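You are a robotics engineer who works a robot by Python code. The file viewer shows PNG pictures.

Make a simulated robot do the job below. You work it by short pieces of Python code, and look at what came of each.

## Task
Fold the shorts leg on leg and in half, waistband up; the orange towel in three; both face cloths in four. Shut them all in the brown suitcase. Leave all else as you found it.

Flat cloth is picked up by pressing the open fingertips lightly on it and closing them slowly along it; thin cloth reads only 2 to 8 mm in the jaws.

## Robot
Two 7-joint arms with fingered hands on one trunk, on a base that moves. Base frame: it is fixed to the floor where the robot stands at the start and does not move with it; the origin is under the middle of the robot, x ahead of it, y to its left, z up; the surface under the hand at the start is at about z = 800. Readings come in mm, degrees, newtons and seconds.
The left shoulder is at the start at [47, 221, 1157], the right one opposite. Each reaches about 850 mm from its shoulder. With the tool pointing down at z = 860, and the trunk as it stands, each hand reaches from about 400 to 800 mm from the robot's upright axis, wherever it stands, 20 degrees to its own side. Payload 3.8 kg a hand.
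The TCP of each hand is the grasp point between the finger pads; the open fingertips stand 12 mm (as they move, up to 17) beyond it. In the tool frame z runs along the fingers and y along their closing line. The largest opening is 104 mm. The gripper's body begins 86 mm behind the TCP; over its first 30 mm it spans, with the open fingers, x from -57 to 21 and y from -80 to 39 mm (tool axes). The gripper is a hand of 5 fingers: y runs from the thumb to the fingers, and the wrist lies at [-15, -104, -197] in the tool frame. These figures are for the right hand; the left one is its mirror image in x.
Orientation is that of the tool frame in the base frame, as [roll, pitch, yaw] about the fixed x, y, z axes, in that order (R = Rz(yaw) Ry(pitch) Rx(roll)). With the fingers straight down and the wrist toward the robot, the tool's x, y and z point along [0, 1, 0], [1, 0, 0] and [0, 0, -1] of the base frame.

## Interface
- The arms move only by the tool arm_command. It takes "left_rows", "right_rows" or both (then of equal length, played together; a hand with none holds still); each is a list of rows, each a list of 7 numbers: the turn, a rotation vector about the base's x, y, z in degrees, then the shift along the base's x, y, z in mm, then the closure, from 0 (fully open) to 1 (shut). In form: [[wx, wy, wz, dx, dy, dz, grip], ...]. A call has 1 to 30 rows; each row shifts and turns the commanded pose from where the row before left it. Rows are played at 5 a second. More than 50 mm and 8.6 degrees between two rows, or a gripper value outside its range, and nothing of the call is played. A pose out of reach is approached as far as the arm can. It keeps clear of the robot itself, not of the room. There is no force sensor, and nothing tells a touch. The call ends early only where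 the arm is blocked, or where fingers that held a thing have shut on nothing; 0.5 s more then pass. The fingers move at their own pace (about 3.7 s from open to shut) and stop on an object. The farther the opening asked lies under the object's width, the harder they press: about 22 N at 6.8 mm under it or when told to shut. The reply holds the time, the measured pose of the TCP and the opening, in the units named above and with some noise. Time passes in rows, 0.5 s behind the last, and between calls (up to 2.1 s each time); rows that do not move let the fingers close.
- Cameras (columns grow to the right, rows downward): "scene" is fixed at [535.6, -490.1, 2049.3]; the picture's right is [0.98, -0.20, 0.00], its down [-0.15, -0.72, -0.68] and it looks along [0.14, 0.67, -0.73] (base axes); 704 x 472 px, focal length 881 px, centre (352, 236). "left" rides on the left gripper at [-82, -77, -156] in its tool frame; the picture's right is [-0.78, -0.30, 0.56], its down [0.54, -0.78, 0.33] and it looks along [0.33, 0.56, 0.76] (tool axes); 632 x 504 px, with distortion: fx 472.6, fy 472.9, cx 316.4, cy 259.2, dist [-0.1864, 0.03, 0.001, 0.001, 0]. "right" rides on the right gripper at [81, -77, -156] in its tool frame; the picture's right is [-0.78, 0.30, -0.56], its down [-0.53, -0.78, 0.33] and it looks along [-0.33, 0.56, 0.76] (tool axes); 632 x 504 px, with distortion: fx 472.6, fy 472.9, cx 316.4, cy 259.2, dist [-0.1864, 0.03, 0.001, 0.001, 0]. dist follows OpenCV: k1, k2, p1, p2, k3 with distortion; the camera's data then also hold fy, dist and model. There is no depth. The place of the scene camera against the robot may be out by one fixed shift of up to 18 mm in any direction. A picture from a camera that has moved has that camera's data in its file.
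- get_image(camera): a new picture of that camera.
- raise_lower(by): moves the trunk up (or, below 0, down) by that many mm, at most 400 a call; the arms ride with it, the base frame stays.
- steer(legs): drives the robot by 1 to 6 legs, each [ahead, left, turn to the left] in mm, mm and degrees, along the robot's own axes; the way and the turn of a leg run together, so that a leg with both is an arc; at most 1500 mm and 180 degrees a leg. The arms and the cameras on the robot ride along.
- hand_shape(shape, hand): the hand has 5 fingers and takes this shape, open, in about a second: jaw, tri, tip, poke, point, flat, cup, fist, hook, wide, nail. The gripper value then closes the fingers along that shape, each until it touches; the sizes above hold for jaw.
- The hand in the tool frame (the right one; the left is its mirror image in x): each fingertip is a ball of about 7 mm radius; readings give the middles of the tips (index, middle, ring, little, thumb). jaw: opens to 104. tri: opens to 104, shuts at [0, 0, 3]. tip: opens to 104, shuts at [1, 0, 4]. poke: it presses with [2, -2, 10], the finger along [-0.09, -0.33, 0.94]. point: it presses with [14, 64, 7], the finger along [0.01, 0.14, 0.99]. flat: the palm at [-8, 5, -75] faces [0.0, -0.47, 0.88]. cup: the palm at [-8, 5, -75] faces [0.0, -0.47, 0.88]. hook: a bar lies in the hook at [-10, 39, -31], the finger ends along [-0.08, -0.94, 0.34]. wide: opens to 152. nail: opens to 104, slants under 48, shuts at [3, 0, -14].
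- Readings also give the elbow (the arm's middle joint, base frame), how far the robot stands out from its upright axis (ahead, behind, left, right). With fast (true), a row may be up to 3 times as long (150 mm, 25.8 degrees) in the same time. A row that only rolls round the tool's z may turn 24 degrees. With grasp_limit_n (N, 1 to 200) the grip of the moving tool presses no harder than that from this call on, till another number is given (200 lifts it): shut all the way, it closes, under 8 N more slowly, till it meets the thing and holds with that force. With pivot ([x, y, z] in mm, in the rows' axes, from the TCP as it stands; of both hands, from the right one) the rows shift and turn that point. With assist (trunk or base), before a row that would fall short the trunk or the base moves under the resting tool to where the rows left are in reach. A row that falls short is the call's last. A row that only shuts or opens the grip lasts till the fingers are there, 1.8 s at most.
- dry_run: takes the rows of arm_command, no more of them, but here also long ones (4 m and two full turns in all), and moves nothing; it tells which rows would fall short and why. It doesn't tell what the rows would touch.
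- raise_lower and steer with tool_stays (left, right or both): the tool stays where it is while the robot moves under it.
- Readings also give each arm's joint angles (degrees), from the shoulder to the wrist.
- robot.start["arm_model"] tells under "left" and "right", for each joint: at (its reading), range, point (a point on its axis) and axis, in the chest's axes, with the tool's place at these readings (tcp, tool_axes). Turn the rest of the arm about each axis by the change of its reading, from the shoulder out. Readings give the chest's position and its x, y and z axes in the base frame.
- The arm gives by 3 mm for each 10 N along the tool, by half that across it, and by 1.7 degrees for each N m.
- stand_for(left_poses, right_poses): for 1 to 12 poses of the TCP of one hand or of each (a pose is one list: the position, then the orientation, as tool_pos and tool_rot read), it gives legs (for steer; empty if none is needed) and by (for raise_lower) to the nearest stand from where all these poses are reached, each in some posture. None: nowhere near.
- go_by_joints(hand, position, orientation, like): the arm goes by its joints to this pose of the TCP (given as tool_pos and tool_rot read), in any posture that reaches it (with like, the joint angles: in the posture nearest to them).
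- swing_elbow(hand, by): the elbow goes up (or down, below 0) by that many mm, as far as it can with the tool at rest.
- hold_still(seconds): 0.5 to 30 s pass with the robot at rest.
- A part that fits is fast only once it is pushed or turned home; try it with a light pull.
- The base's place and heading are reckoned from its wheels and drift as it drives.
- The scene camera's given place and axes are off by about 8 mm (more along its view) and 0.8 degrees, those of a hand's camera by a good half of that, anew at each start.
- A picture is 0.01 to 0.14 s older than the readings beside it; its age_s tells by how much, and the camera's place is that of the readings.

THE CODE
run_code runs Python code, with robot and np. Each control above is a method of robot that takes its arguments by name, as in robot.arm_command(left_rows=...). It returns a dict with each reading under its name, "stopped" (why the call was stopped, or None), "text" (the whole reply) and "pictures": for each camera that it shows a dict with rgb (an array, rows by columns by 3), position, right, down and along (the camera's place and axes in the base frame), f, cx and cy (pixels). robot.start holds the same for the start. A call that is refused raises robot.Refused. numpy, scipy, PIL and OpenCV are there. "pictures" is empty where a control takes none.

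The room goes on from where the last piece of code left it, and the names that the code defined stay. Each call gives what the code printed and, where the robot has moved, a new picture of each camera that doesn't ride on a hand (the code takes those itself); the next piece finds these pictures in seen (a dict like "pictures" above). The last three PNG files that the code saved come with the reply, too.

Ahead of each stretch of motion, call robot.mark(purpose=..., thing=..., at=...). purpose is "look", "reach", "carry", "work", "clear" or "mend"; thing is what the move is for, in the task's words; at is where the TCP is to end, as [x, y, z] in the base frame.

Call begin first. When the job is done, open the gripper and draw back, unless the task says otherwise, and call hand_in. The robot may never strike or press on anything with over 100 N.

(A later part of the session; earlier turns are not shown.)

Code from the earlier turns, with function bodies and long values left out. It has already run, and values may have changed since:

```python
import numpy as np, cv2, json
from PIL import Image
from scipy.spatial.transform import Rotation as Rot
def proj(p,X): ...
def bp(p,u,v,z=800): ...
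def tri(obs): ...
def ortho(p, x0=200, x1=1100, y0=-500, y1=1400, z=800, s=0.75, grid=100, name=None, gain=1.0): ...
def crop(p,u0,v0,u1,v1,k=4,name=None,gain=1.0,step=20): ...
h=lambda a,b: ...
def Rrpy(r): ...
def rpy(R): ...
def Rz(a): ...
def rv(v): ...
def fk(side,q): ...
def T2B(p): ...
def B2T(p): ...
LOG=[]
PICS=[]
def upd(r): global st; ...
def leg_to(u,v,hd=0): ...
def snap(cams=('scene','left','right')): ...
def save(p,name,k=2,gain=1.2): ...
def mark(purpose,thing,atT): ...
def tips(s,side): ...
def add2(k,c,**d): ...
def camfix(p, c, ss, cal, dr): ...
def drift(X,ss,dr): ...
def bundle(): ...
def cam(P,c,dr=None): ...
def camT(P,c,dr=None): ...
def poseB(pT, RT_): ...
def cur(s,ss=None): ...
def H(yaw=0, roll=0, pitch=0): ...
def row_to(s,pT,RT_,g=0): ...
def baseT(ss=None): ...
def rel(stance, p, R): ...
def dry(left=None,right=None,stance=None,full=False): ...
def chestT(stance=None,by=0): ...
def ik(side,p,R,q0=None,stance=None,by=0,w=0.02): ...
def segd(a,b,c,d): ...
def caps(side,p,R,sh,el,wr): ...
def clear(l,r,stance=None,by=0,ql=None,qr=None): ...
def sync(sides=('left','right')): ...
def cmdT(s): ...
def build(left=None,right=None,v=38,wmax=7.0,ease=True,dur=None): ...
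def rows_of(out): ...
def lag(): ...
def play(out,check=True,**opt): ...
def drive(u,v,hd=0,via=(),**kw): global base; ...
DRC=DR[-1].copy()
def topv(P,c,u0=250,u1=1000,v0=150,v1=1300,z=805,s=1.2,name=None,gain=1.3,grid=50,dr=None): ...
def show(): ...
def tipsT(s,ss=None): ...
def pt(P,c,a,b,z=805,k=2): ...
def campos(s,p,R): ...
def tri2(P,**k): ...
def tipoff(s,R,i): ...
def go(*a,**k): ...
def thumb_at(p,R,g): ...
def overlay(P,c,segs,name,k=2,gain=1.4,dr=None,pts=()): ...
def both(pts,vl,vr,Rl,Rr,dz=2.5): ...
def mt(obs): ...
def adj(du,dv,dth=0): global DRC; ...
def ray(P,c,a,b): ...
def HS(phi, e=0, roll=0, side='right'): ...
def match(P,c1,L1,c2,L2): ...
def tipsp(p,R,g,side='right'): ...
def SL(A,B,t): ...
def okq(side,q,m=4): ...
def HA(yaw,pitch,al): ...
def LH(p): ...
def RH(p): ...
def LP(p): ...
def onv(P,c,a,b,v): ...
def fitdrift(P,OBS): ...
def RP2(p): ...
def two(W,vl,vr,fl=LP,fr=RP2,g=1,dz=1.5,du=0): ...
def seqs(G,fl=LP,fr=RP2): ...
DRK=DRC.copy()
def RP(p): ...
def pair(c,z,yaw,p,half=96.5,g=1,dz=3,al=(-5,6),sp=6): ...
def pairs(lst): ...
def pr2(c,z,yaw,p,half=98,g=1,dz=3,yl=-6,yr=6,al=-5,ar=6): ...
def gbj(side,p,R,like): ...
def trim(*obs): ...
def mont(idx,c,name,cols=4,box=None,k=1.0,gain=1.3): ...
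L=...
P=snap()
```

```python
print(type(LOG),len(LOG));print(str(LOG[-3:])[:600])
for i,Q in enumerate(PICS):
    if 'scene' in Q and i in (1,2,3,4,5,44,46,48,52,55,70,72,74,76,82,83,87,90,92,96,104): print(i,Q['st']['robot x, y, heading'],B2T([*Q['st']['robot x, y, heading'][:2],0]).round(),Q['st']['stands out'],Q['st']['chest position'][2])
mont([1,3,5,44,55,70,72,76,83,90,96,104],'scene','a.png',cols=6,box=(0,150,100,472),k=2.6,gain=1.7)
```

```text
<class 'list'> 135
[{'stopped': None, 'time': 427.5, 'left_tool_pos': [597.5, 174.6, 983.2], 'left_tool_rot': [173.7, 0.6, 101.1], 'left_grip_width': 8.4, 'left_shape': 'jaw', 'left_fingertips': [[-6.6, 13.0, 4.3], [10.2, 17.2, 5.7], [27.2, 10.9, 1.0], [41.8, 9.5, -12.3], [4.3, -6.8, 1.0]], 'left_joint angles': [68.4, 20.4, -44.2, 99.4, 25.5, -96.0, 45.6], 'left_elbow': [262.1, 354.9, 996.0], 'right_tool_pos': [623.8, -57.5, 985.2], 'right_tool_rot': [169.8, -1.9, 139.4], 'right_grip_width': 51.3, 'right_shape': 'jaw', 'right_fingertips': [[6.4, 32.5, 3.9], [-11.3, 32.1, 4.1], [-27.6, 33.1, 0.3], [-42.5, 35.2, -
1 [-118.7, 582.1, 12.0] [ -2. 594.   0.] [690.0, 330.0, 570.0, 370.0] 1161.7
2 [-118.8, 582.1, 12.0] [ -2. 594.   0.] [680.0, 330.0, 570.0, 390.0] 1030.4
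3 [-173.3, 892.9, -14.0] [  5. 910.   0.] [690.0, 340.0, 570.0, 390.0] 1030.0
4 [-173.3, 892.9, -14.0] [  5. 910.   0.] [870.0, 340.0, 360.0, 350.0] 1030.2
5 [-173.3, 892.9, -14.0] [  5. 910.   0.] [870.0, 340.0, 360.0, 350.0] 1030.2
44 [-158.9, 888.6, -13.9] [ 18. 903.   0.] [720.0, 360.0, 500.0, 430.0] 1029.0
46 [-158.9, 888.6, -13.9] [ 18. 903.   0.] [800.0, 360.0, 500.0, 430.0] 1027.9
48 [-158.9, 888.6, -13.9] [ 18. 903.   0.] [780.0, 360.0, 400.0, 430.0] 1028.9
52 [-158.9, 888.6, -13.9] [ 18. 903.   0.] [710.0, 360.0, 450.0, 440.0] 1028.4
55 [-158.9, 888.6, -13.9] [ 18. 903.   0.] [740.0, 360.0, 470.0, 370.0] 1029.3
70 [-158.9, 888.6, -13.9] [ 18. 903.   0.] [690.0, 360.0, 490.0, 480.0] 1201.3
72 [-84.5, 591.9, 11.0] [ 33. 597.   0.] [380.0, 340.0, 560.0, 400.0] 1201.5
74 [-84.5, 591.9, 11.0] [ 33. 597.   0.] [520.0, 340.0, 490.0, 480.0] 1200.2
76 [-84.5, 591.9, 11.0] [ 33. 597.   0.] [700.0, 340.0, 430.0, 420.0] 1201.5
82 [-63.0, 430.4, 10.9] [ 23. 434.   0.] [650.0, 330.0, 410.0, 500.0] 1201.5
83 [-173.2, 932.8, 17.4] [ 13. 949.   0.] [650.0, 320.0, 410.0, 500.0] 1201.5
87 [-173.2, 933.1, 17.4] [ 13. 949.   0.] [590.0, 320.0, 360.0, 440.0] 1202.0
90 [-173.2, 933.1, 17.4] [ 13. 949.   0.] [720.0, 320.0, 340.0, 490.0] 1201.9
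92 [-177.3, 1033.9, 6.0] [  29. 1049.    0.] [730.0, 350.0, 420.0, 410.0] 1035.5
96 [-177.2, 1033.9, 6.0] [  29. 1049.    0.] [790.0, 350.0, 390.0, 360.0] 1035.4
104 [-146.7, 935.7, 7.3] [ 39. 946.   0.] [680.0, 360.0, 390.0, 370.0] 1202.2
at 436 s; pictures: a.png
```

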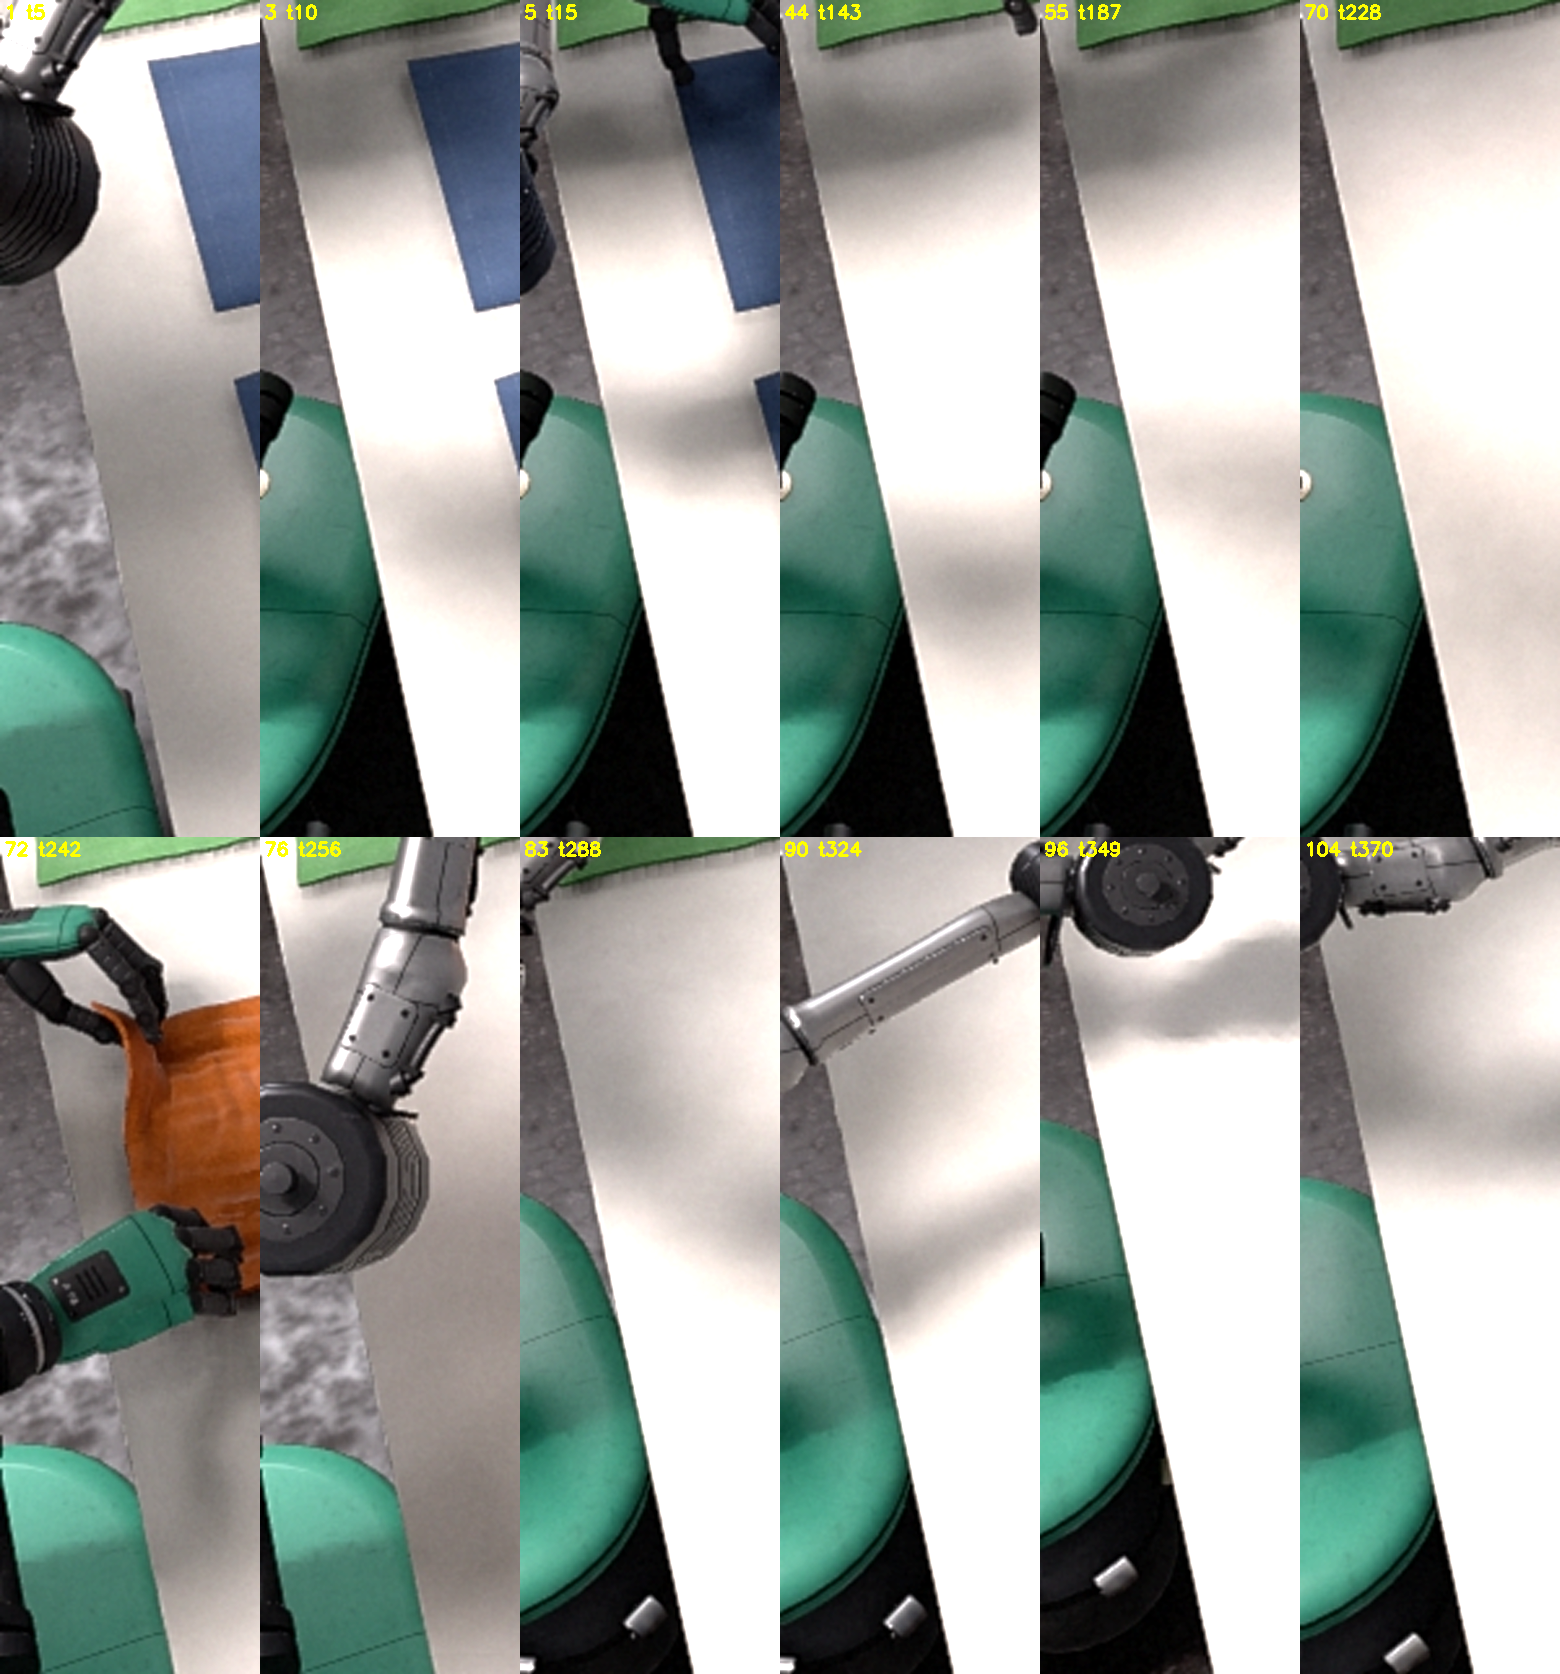

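```python
res=[]
for i,Q in enumerate(PICS):
    for c in ('left','right'):
        if c in Q:
            q=camT(Q,c)
            if q['position'][0]<285:
                # does it see the front under the edge?
                X=np.array([[292,v_,z_] for v_ in np.arange(-400,1400,50) for z_ in (300,500,700)],float)
                d=(X-q['position']);dep=d@q['along'];xx=(d@q['right'])/dep;yy=(d@q['down'])/dep
                n=int(((dep>0)&(abs(xx)<0.7)&(abs(yy)<0.55)).sum())
                res.append((i,c,q['position'].round().tolist(),n))
for r_ in res: print(r_)
def pB(p,R):
    p,R=poseB(p,R);return [*map(float,p),*map(float,Rot.from_matrix(R).as_euler('xyz',degrees=True))]
def hpos(th,r=385,d=17): t=np.radians(th);return np.array([905-r*np.cos(t)+d*np.sin(t),38,905+r*np.sin(t)+d*np.cos(t)])
for side in('left','right'):
    poses=[pB(hpos(th),HA(0,p_,0)) for th,p_ in [(99.6,70),(60,55),(30,45),(0,35)]]
    print(side,robot.stand_for(**{side+'_poses':poses})['text'])
```

```text
(72, 'left', [229.0, 719.0, 951.0], 0)
(72, 'right', [219.0, 492.0, 950.0], 0)
left legs: [[75.0, 150.0, 0.0], [0.0, 0.0, -30.0]]
by: 0.0
right legs: [[0.0, 0.0, 60.0]]
by: 200.0
at 436 s; pictures: scene
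```

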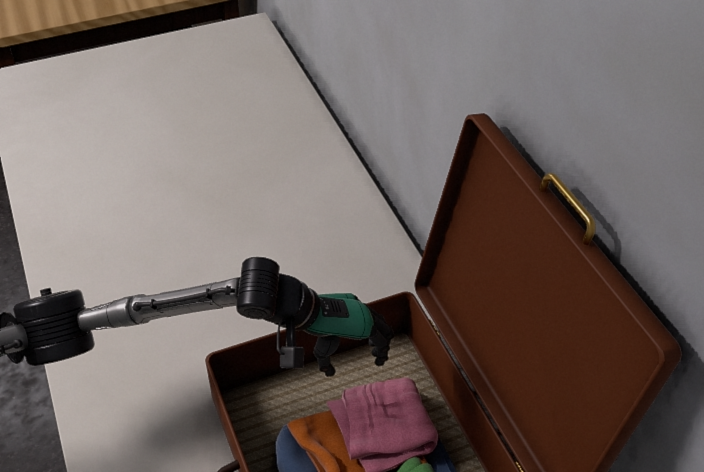

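```python
def gam(im,g=0.55,k=2): return (255*(cv2.resize(im,None,fx=k,fy=k,interpolation=cv2.INTER_CUBIC)/255.)**g).astype(np.uint8)
Image.fromarray(np.hstack([gam(PICS[72]['left']['rgb'],k=1.5),gam(PICS[72]['right']['rgb'],k=1.5)])).save('a.png')
Image.fromarray(np.hstack([gam(PICS[96]['scene']['rgb'][330:472,0:100],0.4,7),gam(PICS[104]['scene']['rgb'][330:472,0:100],0.4,7)])).save('b.png')
mont([0,1,2,41,42,43,66,81,82],'right','c.png',cols=3,k=0.85,gain=1.4)
```

```text
at 436 s; pictures: a.png, b.png, c.png
```

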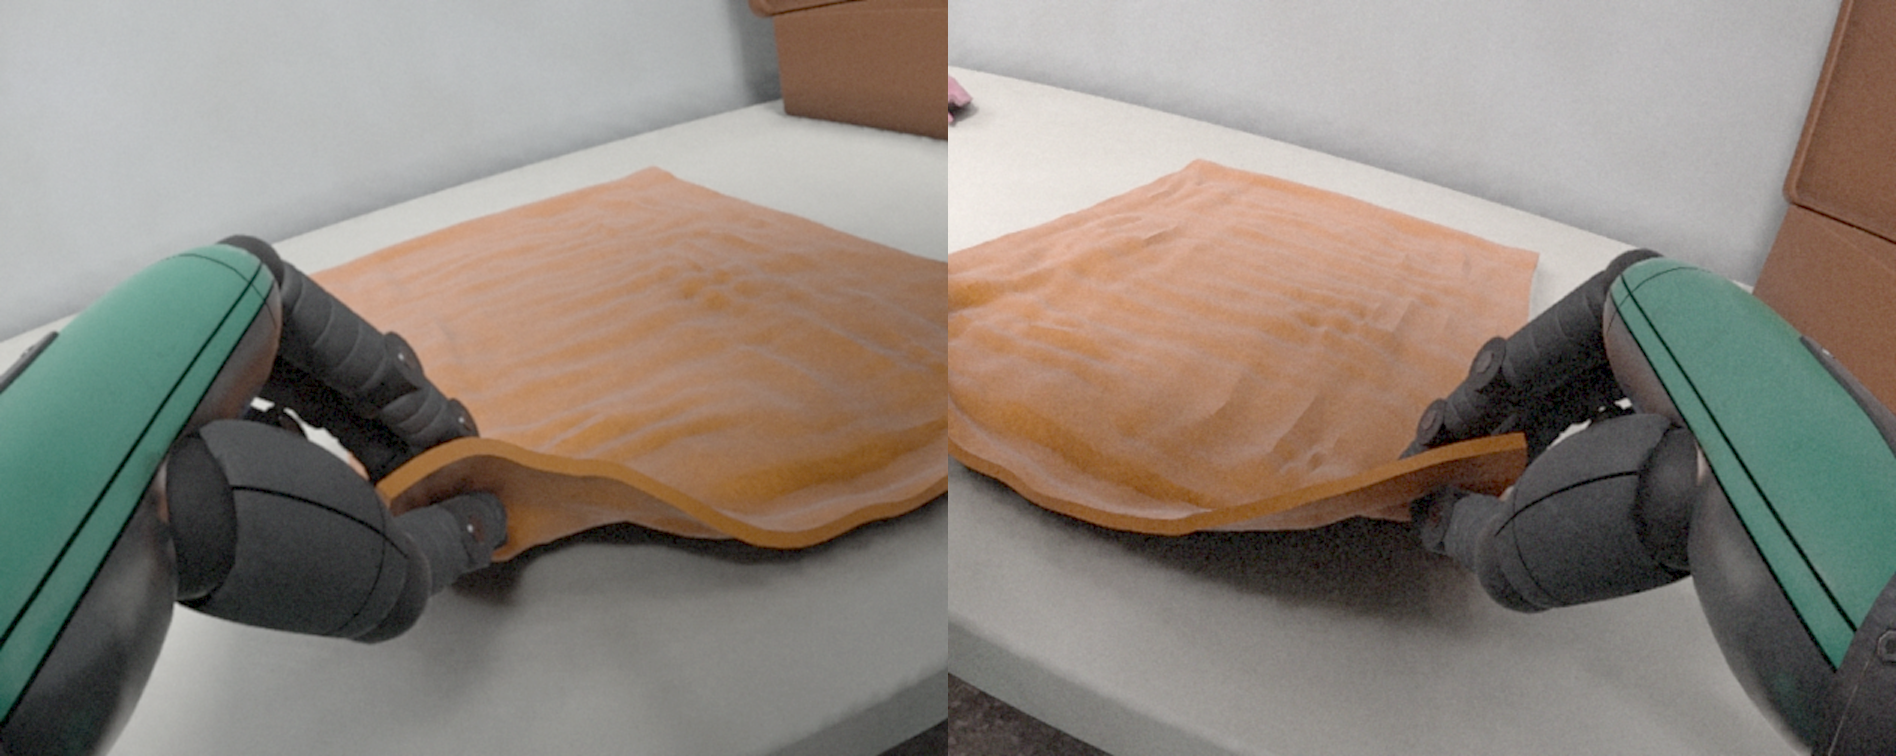

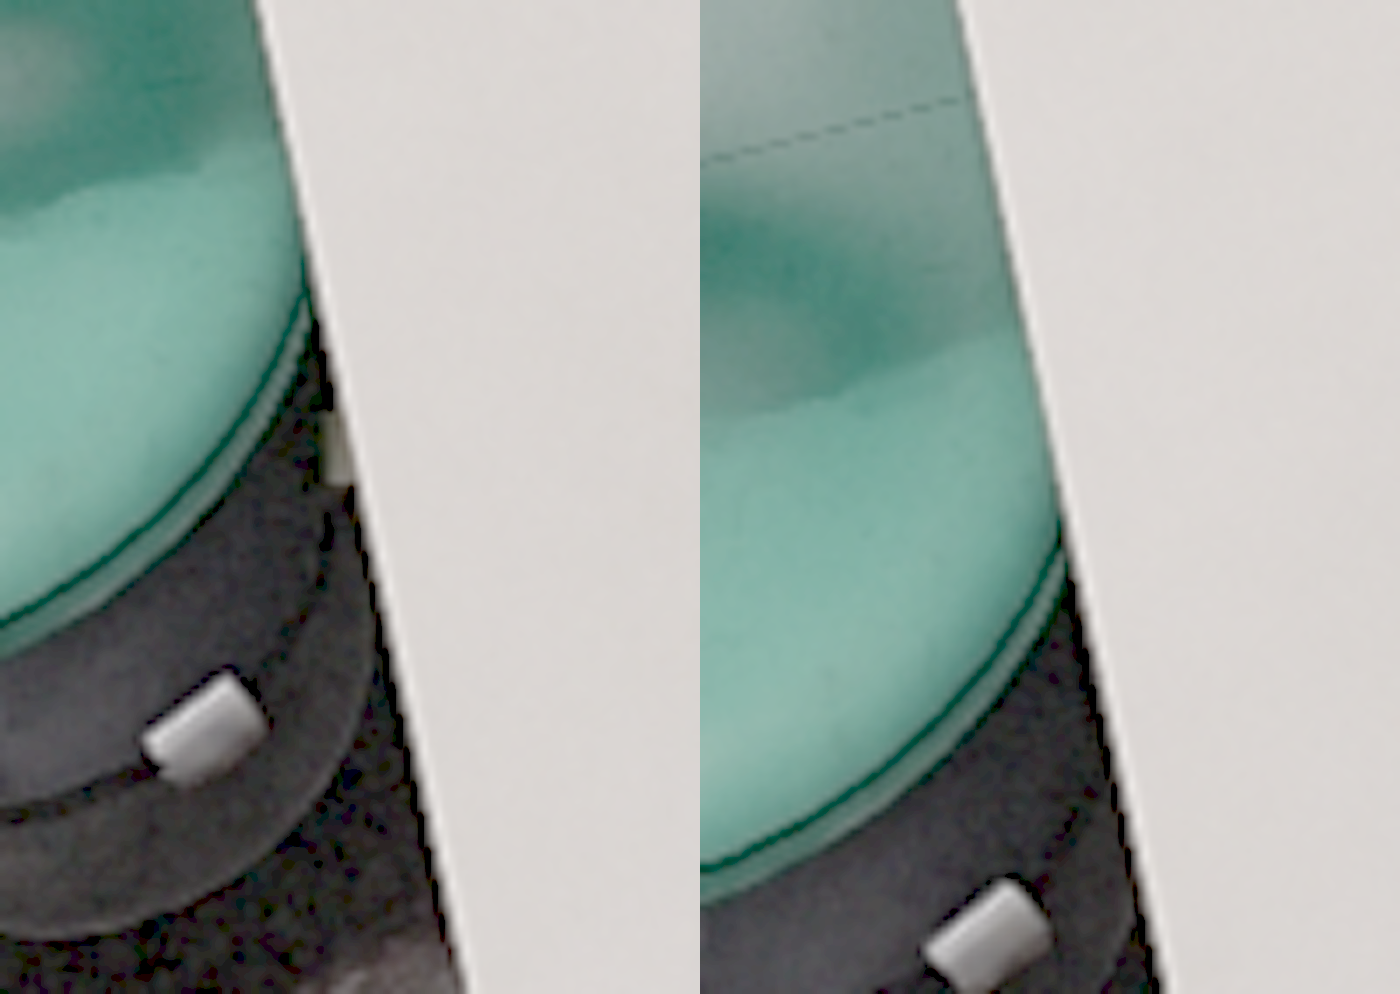

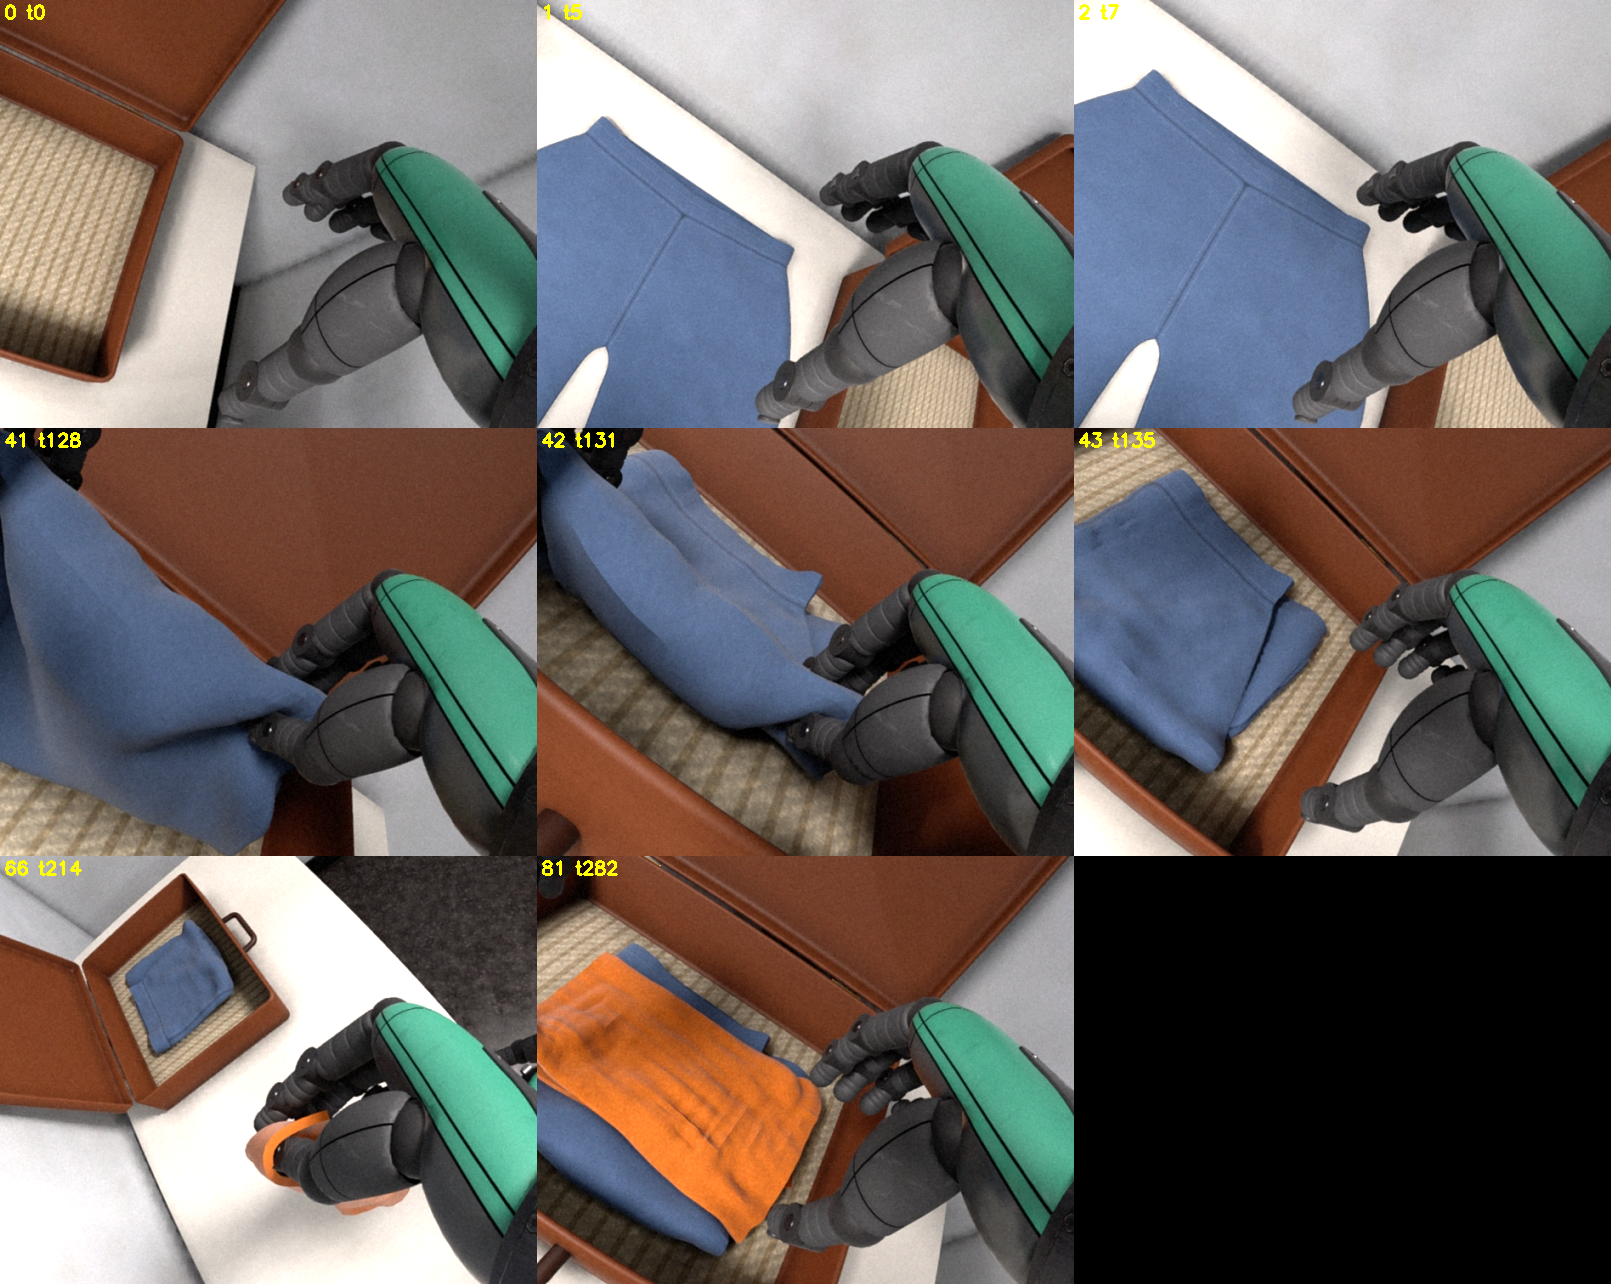

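```python
P=snap(['scene'])
crop(P['scene'],500,140,660,280,k=7,name='a.png',gain=1.4)
Image.fromarray(np.hstack([crop(PICS[77]['left'],330,10,510,170,k=5,gain=1.2),crop(PICS[77]['right'],190,70,370,230,k=5,gain=1.2)])).save('b.png')
Image.fromarray(np.hstack([gam(PICS[0]['right']['rgb'],0.9,1.5),gam(PICS[54]['left']['rgb'],0.9,1.5)])).save('c.png')
print(DRK if len(str(DRK))<1500 else 'long',DRC)
```

```text
[-12.94487918   5.13613643   0.24861914] [-1.96217179  6.31092936  0.24861914]
at 436 s; pictures: a.png, b.png, c.png
```

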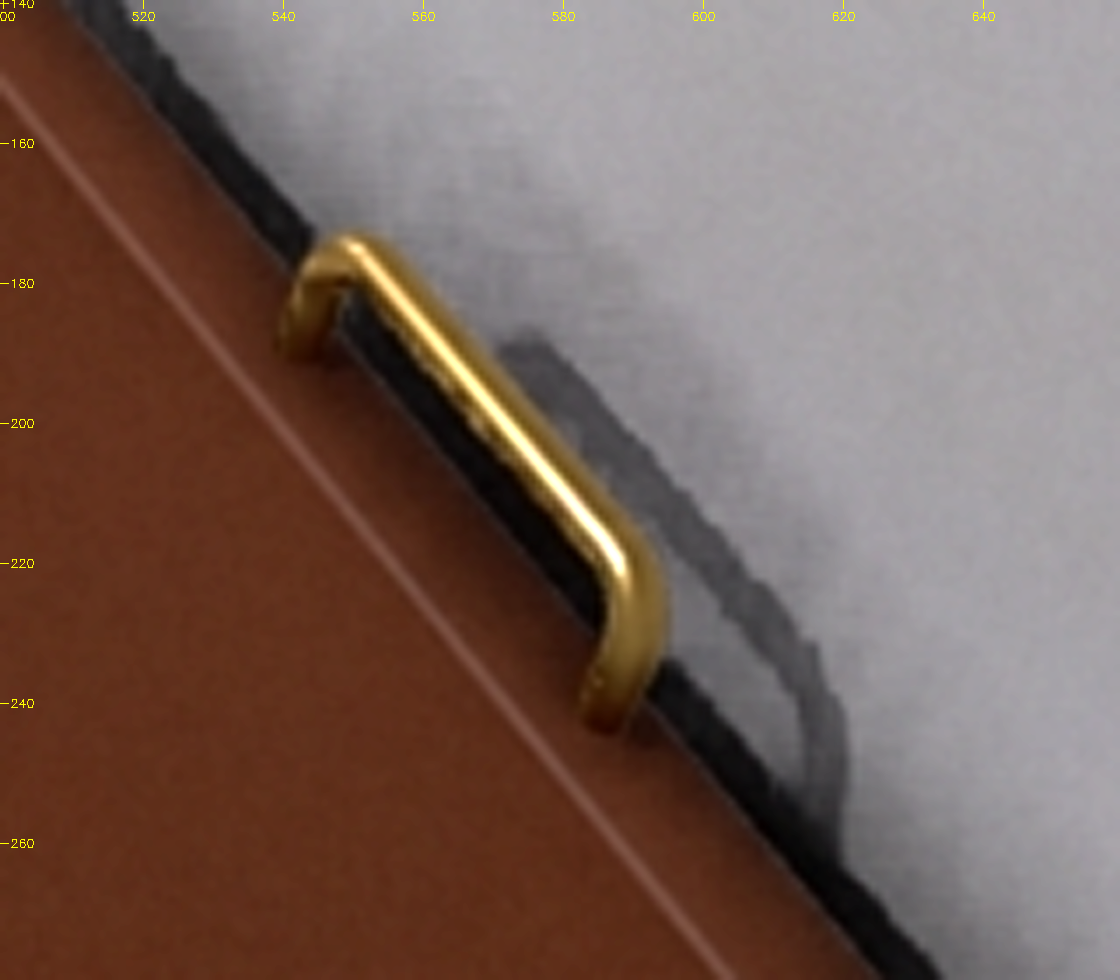

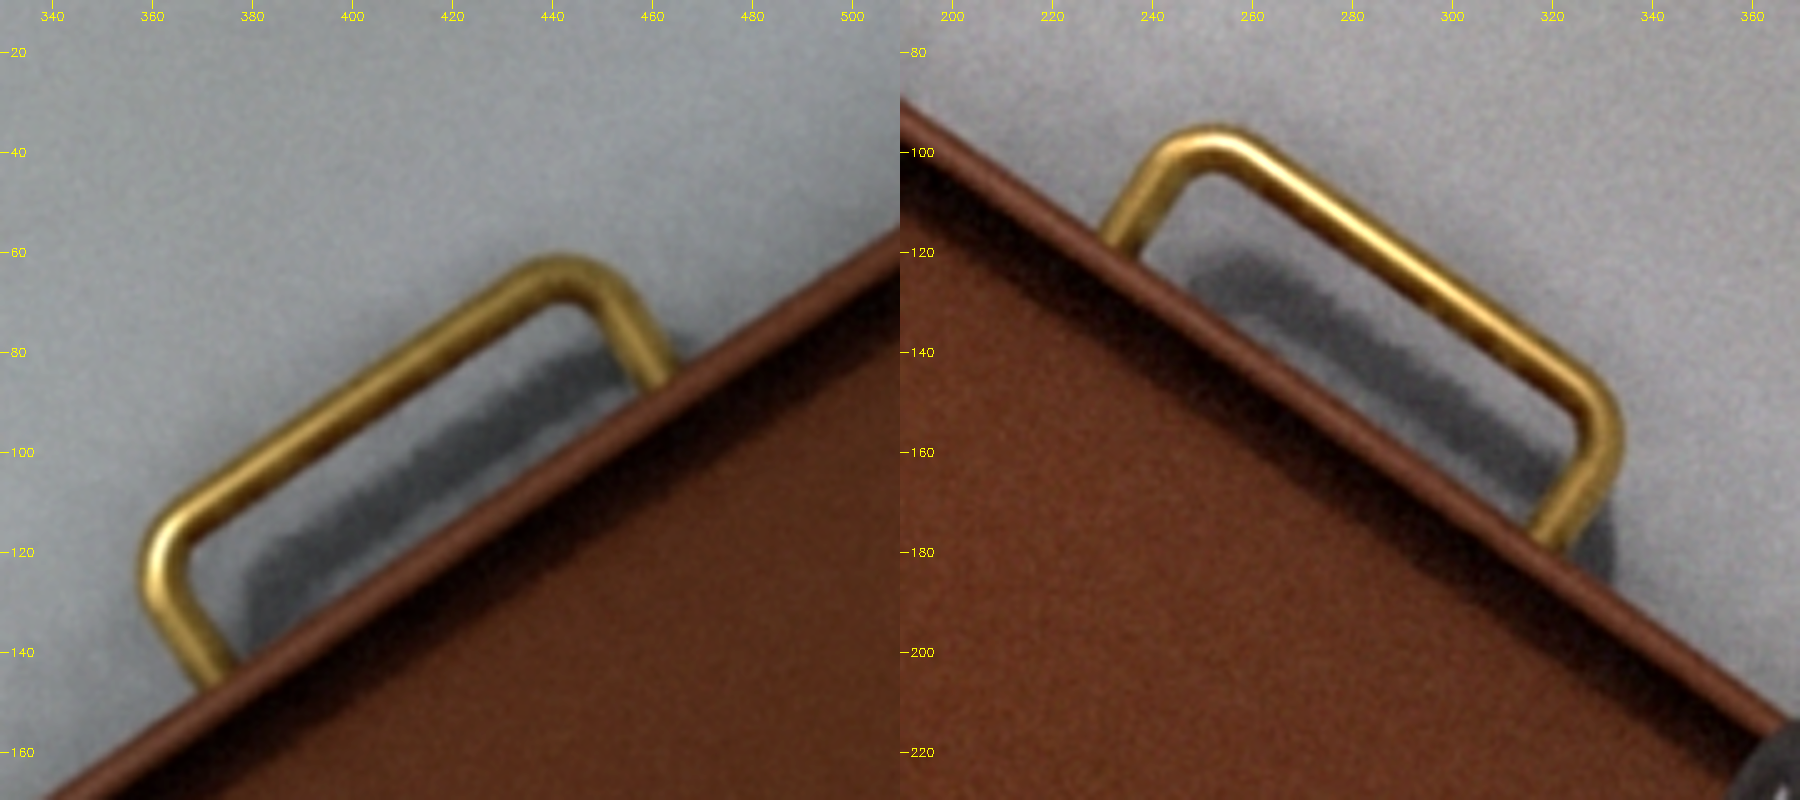

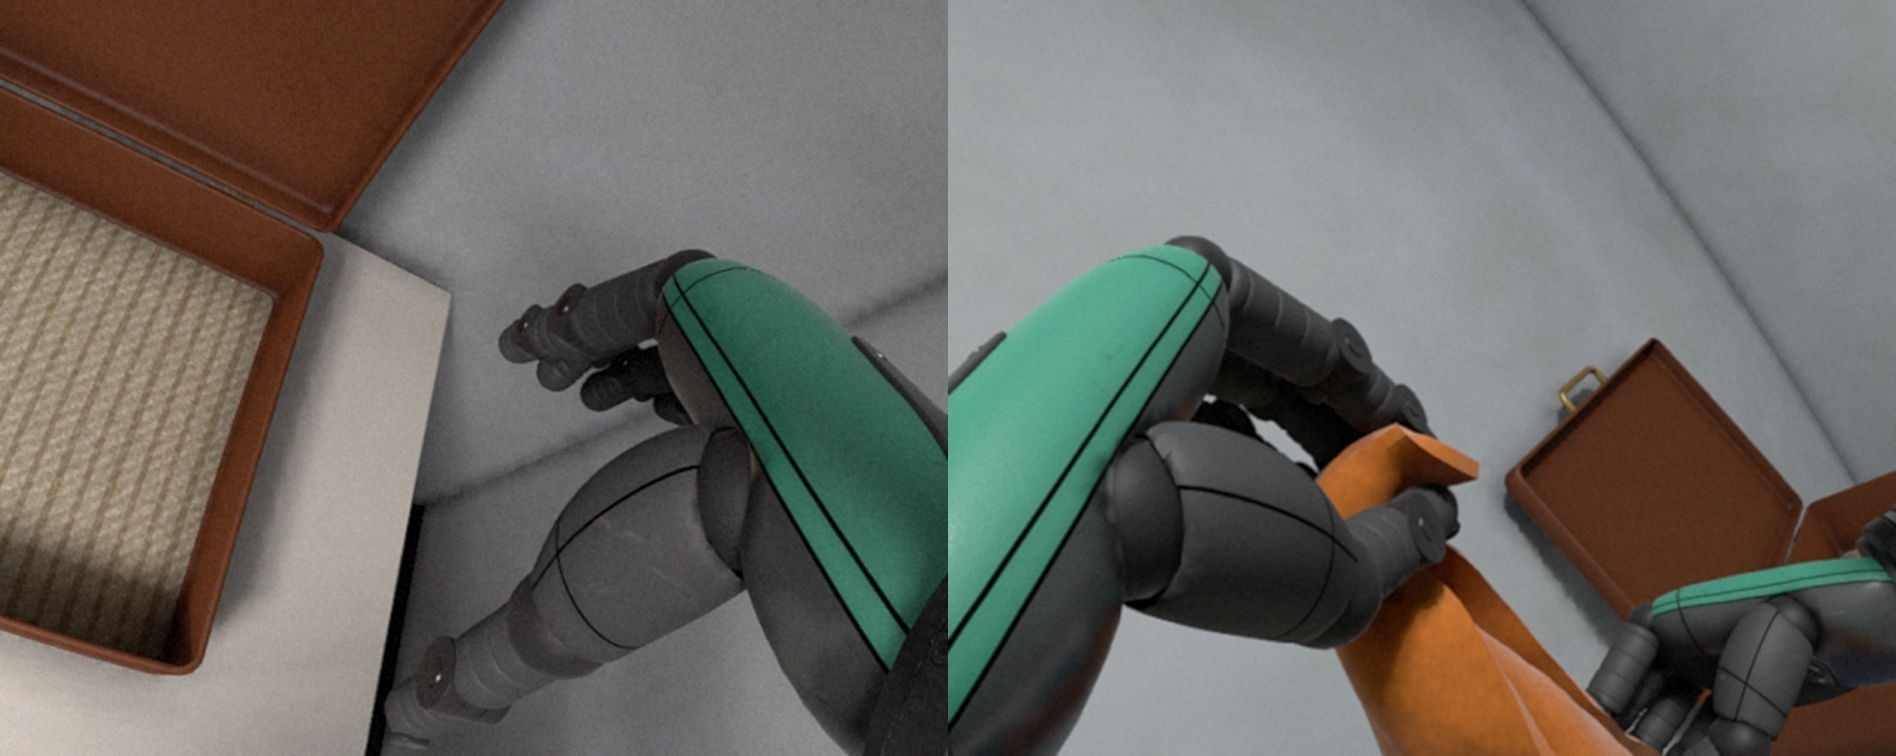

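```python
Q=PICS[77]
def t1(*obs):
    X,e=tri([(camT(Q_,c),a,b) for Q_,c,a,b in obs]);return X.round(1),np.abs(np.concatenate(e)).max().round(1)
print('hl',t1((P,'scene',549,176.5),(Q,'left',363,118),(Q,'right',249,100)))
print('hr',t1((P,'scene',590,222),(Q,'left',444,65),(Q,'right',329,153)))
print('shadow',t1((P,'scene',575,190),(Q,'left',385,126),(Q,'right',256,126)))
# room corner
print([bp(camT(PICS[0],'right'),a/1.5,b/1.5,z_).round() for a,b in [(425,503)] for z_ in (0,80)])
def arcposes(ths,pf): return [(hpos(t),HA(0,pf(t),0)) for t in ths]
pf=lambda t: 58
for S,by in [((55,150,45),170),((55,120,45),170),((55,90,45),170),((70,120,38),150),((45,90,52),170)]:
    print(S,by);q=np.array([80,30,-30,60,40,-30,0.])
    for t in (99.6,85,65,45,25,10,0):
        o=ik('right',hpos(t),HA(0,pf(t),0),q0=q,stance=S,by=by);q=o[0];print('  ',t,round(o[1],1),q.round(),'sh',o[2].round(),'el',o[3].round(),'wr',o[4].round())
```

```text
hl (array([ 985.2,   84.8, 1285.9]), np.float64(3.7))
hr (array([ 987.3,   -6.1, 1286.3]), np.float64(3.2))
shadow (array([1020.1,   69.5, 1261.1]), np.float64(1.9))
[array([1059., -777.,    0.]), array([1028., -737.,   80.])]
(55, 150, 45) 170
   99.6 0.0 [ 42.  33.  27.  62. -10. -23.  10.] sh [ 204.  -16. 1319.] el [4.590e+02 1.000e+00 1.174e+03] wr [ 763.   23. 1298.]
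   85 0.0 [ 25.  25.  33.  95.  -8. -38.   9.] sh [ 204.  -16. 1319.] el [ 406.   -8. 1106.] wr [ 666.   23. 1306.]
   65 0.0 [  6.  10.  37. 126. -10. -46.   8.] sh [ 204.  -16. 1319.] el [ 306.  -13. 1044.] wr [ 535.   23. 1277.]
   45 9.6 [-13. -17.  36. 142. -12. -28.   3.] sh [ 204.  -16. 1319.] el [ 142.   16. 1034.] wr [ 429.   26. 1195.]
   25 0.1 [-46. -21.  22. 142. -86. -15.  84.] sh [ 204.  -16. 1319.] el [  23.  -64. 1093.] wr [ 341.   23. 1099.]
   10 0.0 [ -55.   -4.   10.  127. -111.  -39.  119.] sh [ 204.  -16. 1319.] el [  47. -151. 1110.] wr [ 306.   23. 1005.]
   0 0.0 [ -51.   -0.    7.  113. -117.  -47.  129.] sh [ 204.  -16. 1319.] el [  70. -154. 1097.] wr [297.  23. 938.]
(55, 120, 45) 170
   99.6 0.0 [ 45.  30.  25.  61. -18. -22.  15.] sh [ 204.  -46. 1319.] el [ 459.  -11. 1177.] wr [ 763.   23. 1298.]
   85 0.0 [ 27.  23.  29.  94. -14. -38.  12.] sh [ 204.  -46. 1319.] el [ 407.  -23. 1108.] wr [ 666.   23. 1306.]
   65 0.0 [  8.   9.  32. 125. -17. -46.  12.] sh [ 204.  -46. 1319.] el [ 308.  -30. 1045.] wr [ 535.   23. 1277.]
   45 4.0 [-14. -15.  29. 142. -26. -31.  13.] sh [ 204.  -46. 1319.] el [ 146.  -19. 1032.] wr [ 425.   25. 1201.]
   25 0.1 [-45. -13.  14. 140. -86. -26.  82.] sh [ 204.  -46. 1319.] el [  46. -122. 1084.] wr [ 341.   23. 1099.]
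   10 0.0 [ -51.   -1.    5.  126. -107.  -43.  112.] sh [ 204.  -46. 1319.] el [  64. -180. 1098.] wr [ 306.   23. 1005.]
   0 0.0 [ -48.    2.    2.  112. -114.  -51.  123.] sh [ 204.  -46. 1319.] el [  86. -181. 1087.] wr [297.  23. 938.]
(55, 90, 45) 170
   99.6 0.0 [ 46.  29.  21.  59. -27. -23.  25.] sh [ 204.  -76. 1319.] el [ 460.  -32. 1182.] wr [ 763.   23. 1298.]
   85 0.0 [ 28.  24.  24.  92. -20. -39.  20.] sh [ 204.  -76. 1319.] el [ 411.  -51. 1112.] wr [ 666.   23. 1306.]
   65 0.0 [  8.  11.  26. 123. -24. -48.  20.] sh [ 204.  -76. 1319.] el [ 316.  -64. 1048.] wr [ 535.   23. 1277.]
   45 0.0 [-15.  -8.  21. 141. -38. -37.  26.] sh [ 204.  -76. 1319.] el [ 161.  -73. 1028.] wr [ 422.   23. 1205.]
   25 0.0 [-43.  -5.   7. 139. -85. -36.  80.] sh [ 204.  -76. 1319.] el [  76. -171. 1072.] wr [ 341.   23. 1099.]
   10 0.0 [ -47.    2.   -1.  124. -103.  -49.  107.] sh [ 204.  -76. 1319.] el [  88. -210. 1085.] wr [ 306.   23. 1005.]
   0 0.0 [ -44.    5.   -3.  110. -109.  -55.  118.] sh [ 204.  -76. 1319.] el [ 106. -207. 1075.] wr [297.  23. 938.]
(70, 120, 38) 150
   99.6 0.0 [ 50.  30.   9.  61. -20. -27.  28.] sh [ 204.  -58. 1296.] el [ 468.  -43. 1168.] wr [ 763.   23. 1298.]
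   85 0.0 [ 31.  28.  14.  93. -15. -43.  25.] sh [ 204.  -58. 1296.] el [ 424.  -70. 1102.] wr [ 666.   23. 1306.]
   65 0.0 [ 10.  19.  19. 125. -19. -54.  24.] sh [ 204.  -58. 1296.] el [ 339.  -87. 1037.] wr [ 535.   23. 1277.]
   45 9.2 [-14.   2.  15. 142. -38. -44.  32.] sh [ 204.  -58. 1296.] el [ 192.  -93. 1005.] wr [ 429.   30. 1198.]
   25 5.1 [-43.   4.   3. 142. -80. -40.  80.] sh [ 204.  -58. 1296.] el [  88. -180. 1056.] wr [ 342.   26. 1092.]
   10 0.0 [-49.  10.  -4. 130. -99. -49. 104.] sh [ 204.  -58. 1296.] el [  88. -213. 1076.] wr [ 306.   23. 1005.]
   0 0.0 [ -46.   12.   -7.  116. -106.  -55.  116.] sh [ 204.  -58. 1296.] el [ 104. -211. 1066.] wr [297.  23. 938.]
(45, 90, 52) 170
   99.6 0.0 [ 42.  31.  33.  64. -19. -23.  11.] sh [ 213.  -56. 1319.] el [ 461.   -7. 1170.] wr [ 763.   23. 1298.]
   85 0.0 [ 26.  22.  37.  96. -15. -38.   8.] sh [ 213.  -56. 1319.] el [ 408.  -11. 1104.] wr [ 666.   23. 1306.]
   65 0.0 [  9.   6.  39. 126. -18. -46.   8.] sh [ 213.  -56. 1319.] el [ 306.  -16. 1043.] wr [ 535.   23. 1277.]
   45 7.8 [-10. -21.  35. 142. -29. -28.  10.] sh [ 213.  -56. 1319.] el [ 140.   -5. 1039.] wr [ 427.   28. 1198.]
   25 0.1 [-45. -16.  16. 141. -88. -30.  84.] sh [ 213.  -56. 1319.] el [  55. -140. 1086.] wr [ 341.   23. 1099.]
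   10 0.0 [ -51.   -6.    7.  126. -108.  -45.  111.] sh [ 213.  -56. 1319.] el [  73. -190. 1098.] wr [ 306.   23. 1005.]
   0 0.0 [ -48.   -3.    5.  112. -114.  -53.  122.] sh [ 213.  -56. 1319.] el [  94. -190. 1086.] wr [297.  23. 938.]
at 436 s; pictures: none, as the robot has not moved
```

```python
pf=lambda t: float(np.interp(t,[0,20,45,65,99.6],[58,68,80,76,55]))
for S,by in [((55,60,45),210),((60,40,42),200),((70,60,40),220),((50,40,50),230)]:
    print(S,by);q=np.array([60,30,10,60,-20,-30,20.])
    for t in (99.6,85,65,45,35,25,10,0):
        o=ik('right',hpos(t),HA(0,pf(t),0),q0=q,stance=S,by=by);q=o[0];print('  ',t,round(o[1],1),q.round(),'sh',o[2].round(),'el',o[3].round(),'wr',o[4].round())
```

```text
(55, 60, 45) 210
   99.6 0.0 [ 48.  25.  20.  47. -44. -19.  38.] sh [ 192. -118. 1365.] el [ 450.  -48. 1242.] wr [ 765.   23. 1309.]
   85 0.0 [ 24.  16.  24.  84. -42. -25.  37.] sh [ 192. -117. 1365.] el [ 379.  -64. 1145.] wr [ 665.   23. 1283.]
   65 0.0 [ -1.   6.  21. 109. -80. -23.  73.] sh [ 192. -118. 1365.] el [ 265. -104. 1081.] wr [ 541.   23. 1208.]
   45 0.0 [ -25.   10.    7.  118. -105.  -44.  102.] sh [ 192. -118. 1365.] el [ 192. -198. 1083.] wr [ 432.   23. 1121.]
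   35 0.0 [ -33.    7.    3.  120. -108.  -48.  104.] sh [ 192. -118. 1365.] el [ 153. -213. 1090.] wr [ 382.   23. 1089.]
   25 0.0 [ -38.    6.   -2.  117. -111.  -53.  108.] sh [ 192. -118. 1365.] el [ 128. -222. 1098.] wr [ 342.   23. 1051.]
   10 0.0 [ -39.    4.   -6.  106. -112.  -57.  116.] sh [ 192. -118. 1365.] el [ 116. -220. 1101.] wr [306.  23. 985.]
   0 0.0 [ -36.    4.   -7.   95. -112.  -59.  121.] sh [ 192. -118. 1365.] el [ 123. -208. 1095.] wr [297.  23. 938.]
(60, 40, 42) 200
   99.6 0.0 [ 53.  23.  12.  43. -50. -21.  47.] sh [ 191. -142. 1353.] el [ 454.  -67. 1247.] wr [ 764.   23. 1309.]
   85 0.0 [ 28.  17.  15.  82. -47. -29.  44.] sh [ 191. -142. 1353.] el [ 390.  -90. 1143.] wr [ 665.   23. 1283.]
   65 0.0 [  2.  11.  12. 108. -77. -30.  72.] sh [ 191. -142. 1353.] el [ 286. -137. 1076.] wr [ 541.   23. 1208.]
   45 0.0 [ -20.   14.    0.  117. -100.  -47.   96.] sh [ 191. -142. 1353.] el [ 212. -216. 1070.] wr [ 432.   23. 1121.]
   35 0.0 [ -27.   11.   -4.  119. -103.  -52.   98.] sh [ 191. -142. 1353.] el [ 173. -231. 1074.] wr [ 382.   23. 1089.]
   25 0.0 [ -33.   10.   -9.  117. -106.  -56.  102.] sh [ 191. -142. 1353.] el [ 148. -241. 1081.] wr [ 342.   23. 1051.]
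   10 0.0 [ -34.    8.  -13.  106. -108.  -60.  110.] sh [ 191. -142. 1353.] el [ 132. -239. 1083.] wr [306.  23. 985.]
   0 0.0 [ -32.    7.  -14.   96. -108.  -62.  116.] sh [ 191. -142. 1353.] el [ 136. -227. 1078.] wr [297.  23. 938.]
(70, 60, 40) 220
   99.6 0.0 [ 50.  22.  13.  42. -54. -19.  52.] sh [ 188. -131. 1376.] el [ 450.  -61. 1263.] wr [ 764.   23. 1310.]
   85 0.0 [ 25.  16.  15.  81. -49. -26.  48.] sh [ 188. -131. 1376.] el [ 381.  -87. 1159.] wr [ 665.   23. 1283.]
   65 0.0 [ -2.  13.   9. 106. -81. -32.  81.] sh [ 188. -131. 1376.] el [ 282. -148. 1099.] wr [ 541.   23. 1208.]
   45 0.0 [ -23.   16.   -2.  115. -103.  -49.  102.] sh [ 188. -131. 1376.] el [ 210. -218. 1097.] wr [ 432.   23. 1121.]
   35 0.0 [ -30.   14.   -6.  116. -105.  -53.  103.] sh [ 188. -131. 1376.] el [ 173. -231. 1101.] wr [ 382.   23. 1089.]
   25 0.0 [ -34.   12.  -10.  113. -108.  -58.  107.] sh [ 188. -131. 1376.] el [ 149. -238. 1106.] wr [ 342.   23. 1051.]
   10 0.0 [ -35.   10.  -14.  102. -109.  -62.  115.] sh [ 188. -131. 1376.] el [ 135. -232. 1106.] wr [306.  23. 985.]
   0 0.0 [ -32.    8.  -15.   91. -109.  -63.  121.] sh [ 188. -131. 1376.] el [ 140. -217. 1100.] wr [297.  23. 938.]
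(50, 40, 50) 230
   99.6 0.0 [ 44.  28.  22.  46. -53. -19.  48.] sh [ 197. -131. 1388.] el [ 450.  -59. 1257.] wr [ 765.   23. 1310.]
   85 0.0 [ 20.  18.  26.  83. -51. -24.  46.] sh [ 197. -131. 1388.] el [ 377.  -78. 1162.] wr [ 665.   23. 1283.]
   65 0.0 [ -7.  13.  19. 107. -84. -32.  83.] sh [ 197. -131. 1388.] el [ 280. -151. 1107.] wr [ 541.   23. 1208.]
   45 0.0 [ -27.   13.    7.  114. -105.  -51.  104.] sh [ 197. -131. 1388.] el [ 211. -220. 1109.] wr [ 432.   23. 1121.]
   35 0.0 [ -34.    9.    2.  115. -107.  -55.  106.] sh [ 197. -131. 1388.] el [ 175. -232. 1113.] wr [ 382.   23. 1089.]
   25 0.0 [ -37.    7.   -2.  112. -110.  -59.  109.] sh [ 197. -131. 1388.] el [ 152. -237. 1118.] wr [ 342.   23. 1051.]
   10 0.0 [ -38.    4.   -6.  100. -111.  -63.  117.] sh [ 197. -131. 1388.] el [ 140. -229. 1117.] wr [306.  23. 985.]
   0 0.0 [ -34.    3.   -7.   88. -110.  -64.  123.] sh [ 197. -131. 1388.] el [ 147. -213. 1111.] wr [297.  23. 938.]
at 436 s; pictures: none, as the robot has not moved
```

```python
mark('reach','suitcase lid handle',[985,39,1286])
upd(robot.raise_lower(by=200));sync();show()
L=[([640,260,1180],HA(-4,14,-1),0.4),([540,340,1170],HA(0,22,0),0.3)]
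Rr=[([650,-110,1235],HA(22,30,1),0.55),([725,25,1292],HA(0,55,0),0.62)]
print(dry(left=L,right=Rr))
for a,b in zip(L,Rr): clear(a[:2],b[:2])
```

```text
left T [ 726.3  108.7 1182.9] rpyT [175.    0.8  81.9] w 55.9 elbowT [ 311.  234. 1261.] q [71, 5, -28, 50, 24, -73, 12]
right T [ 600.7 -169.5 1183.2] rpyT [169.8  -2.1 128.2] w 51.3 elbowT [ 229. -403. 1237.] q [60, 43, -42, 89, 73, -67, -7]
base [15.   5.2 -0.6] chest z 1333.6 travel [-403.0, 53.0] t 439.1
every row is in reach
None gap 227 (6, 6) L err 0.0 [ 43.  27. -13.  93.  28. -78.  11.] el [ 228.  350. 1160.] | R err 0.0 [ 55.  34. -38.  96.  41. -55.  19.] el [ 242. -368. 1205.]
None gap 154 (6, 6) L err 0.0 [ 18.  21.  14. 119.  25. -80.  -2.] el [ 135.  334. 1083.] | R err 0.0 [ 65.   6. -55.  74. -23. -55.  66.] el [ 296. -226. 1221.]
at 439 s; pictures: scene
```

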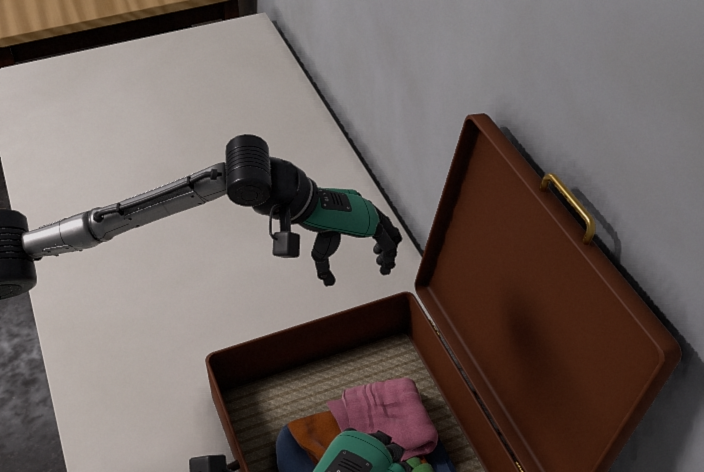

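```python
PF=snap();save(PF['left'],'l.png',gain=1.5);topv(PF,'right',520,920,-220,290,z=855,s=2.2,name='s.png',gain=1.4)
go(left=L,right=Rr,v=40,wmax=7.5)
show();P=snap();save(P['right'],'r.png',gain=1.3)
```

```text
ok lag {'left': [-0.3, 0.5, 1.8], 'right': [-0.6, -0.5, 1.0]} w 74.5 40.7 t 441.8
left T [ 539.7  340.5 1171.8] rpyT [158.    0.2  90.1] w 74.5 elbowT [ 106.  418. 1127.] q [13, 41, 7, 119, 34, -71, 15]
right T [ 724.4   24.5 1293. ] rpyT [1.253e+02 1.000e-01 9.000e+01] w 40.7 elbowT [ 288. -211. 1206.] q [61, 2, -48, 74, -26, -53, 60]
base [15.   5.1 -0.6] chest z 1333.6 travel [-403.0, 53.0] t 441.8
at 442 s; pictures: scene, l.png, s.png, r.png
```

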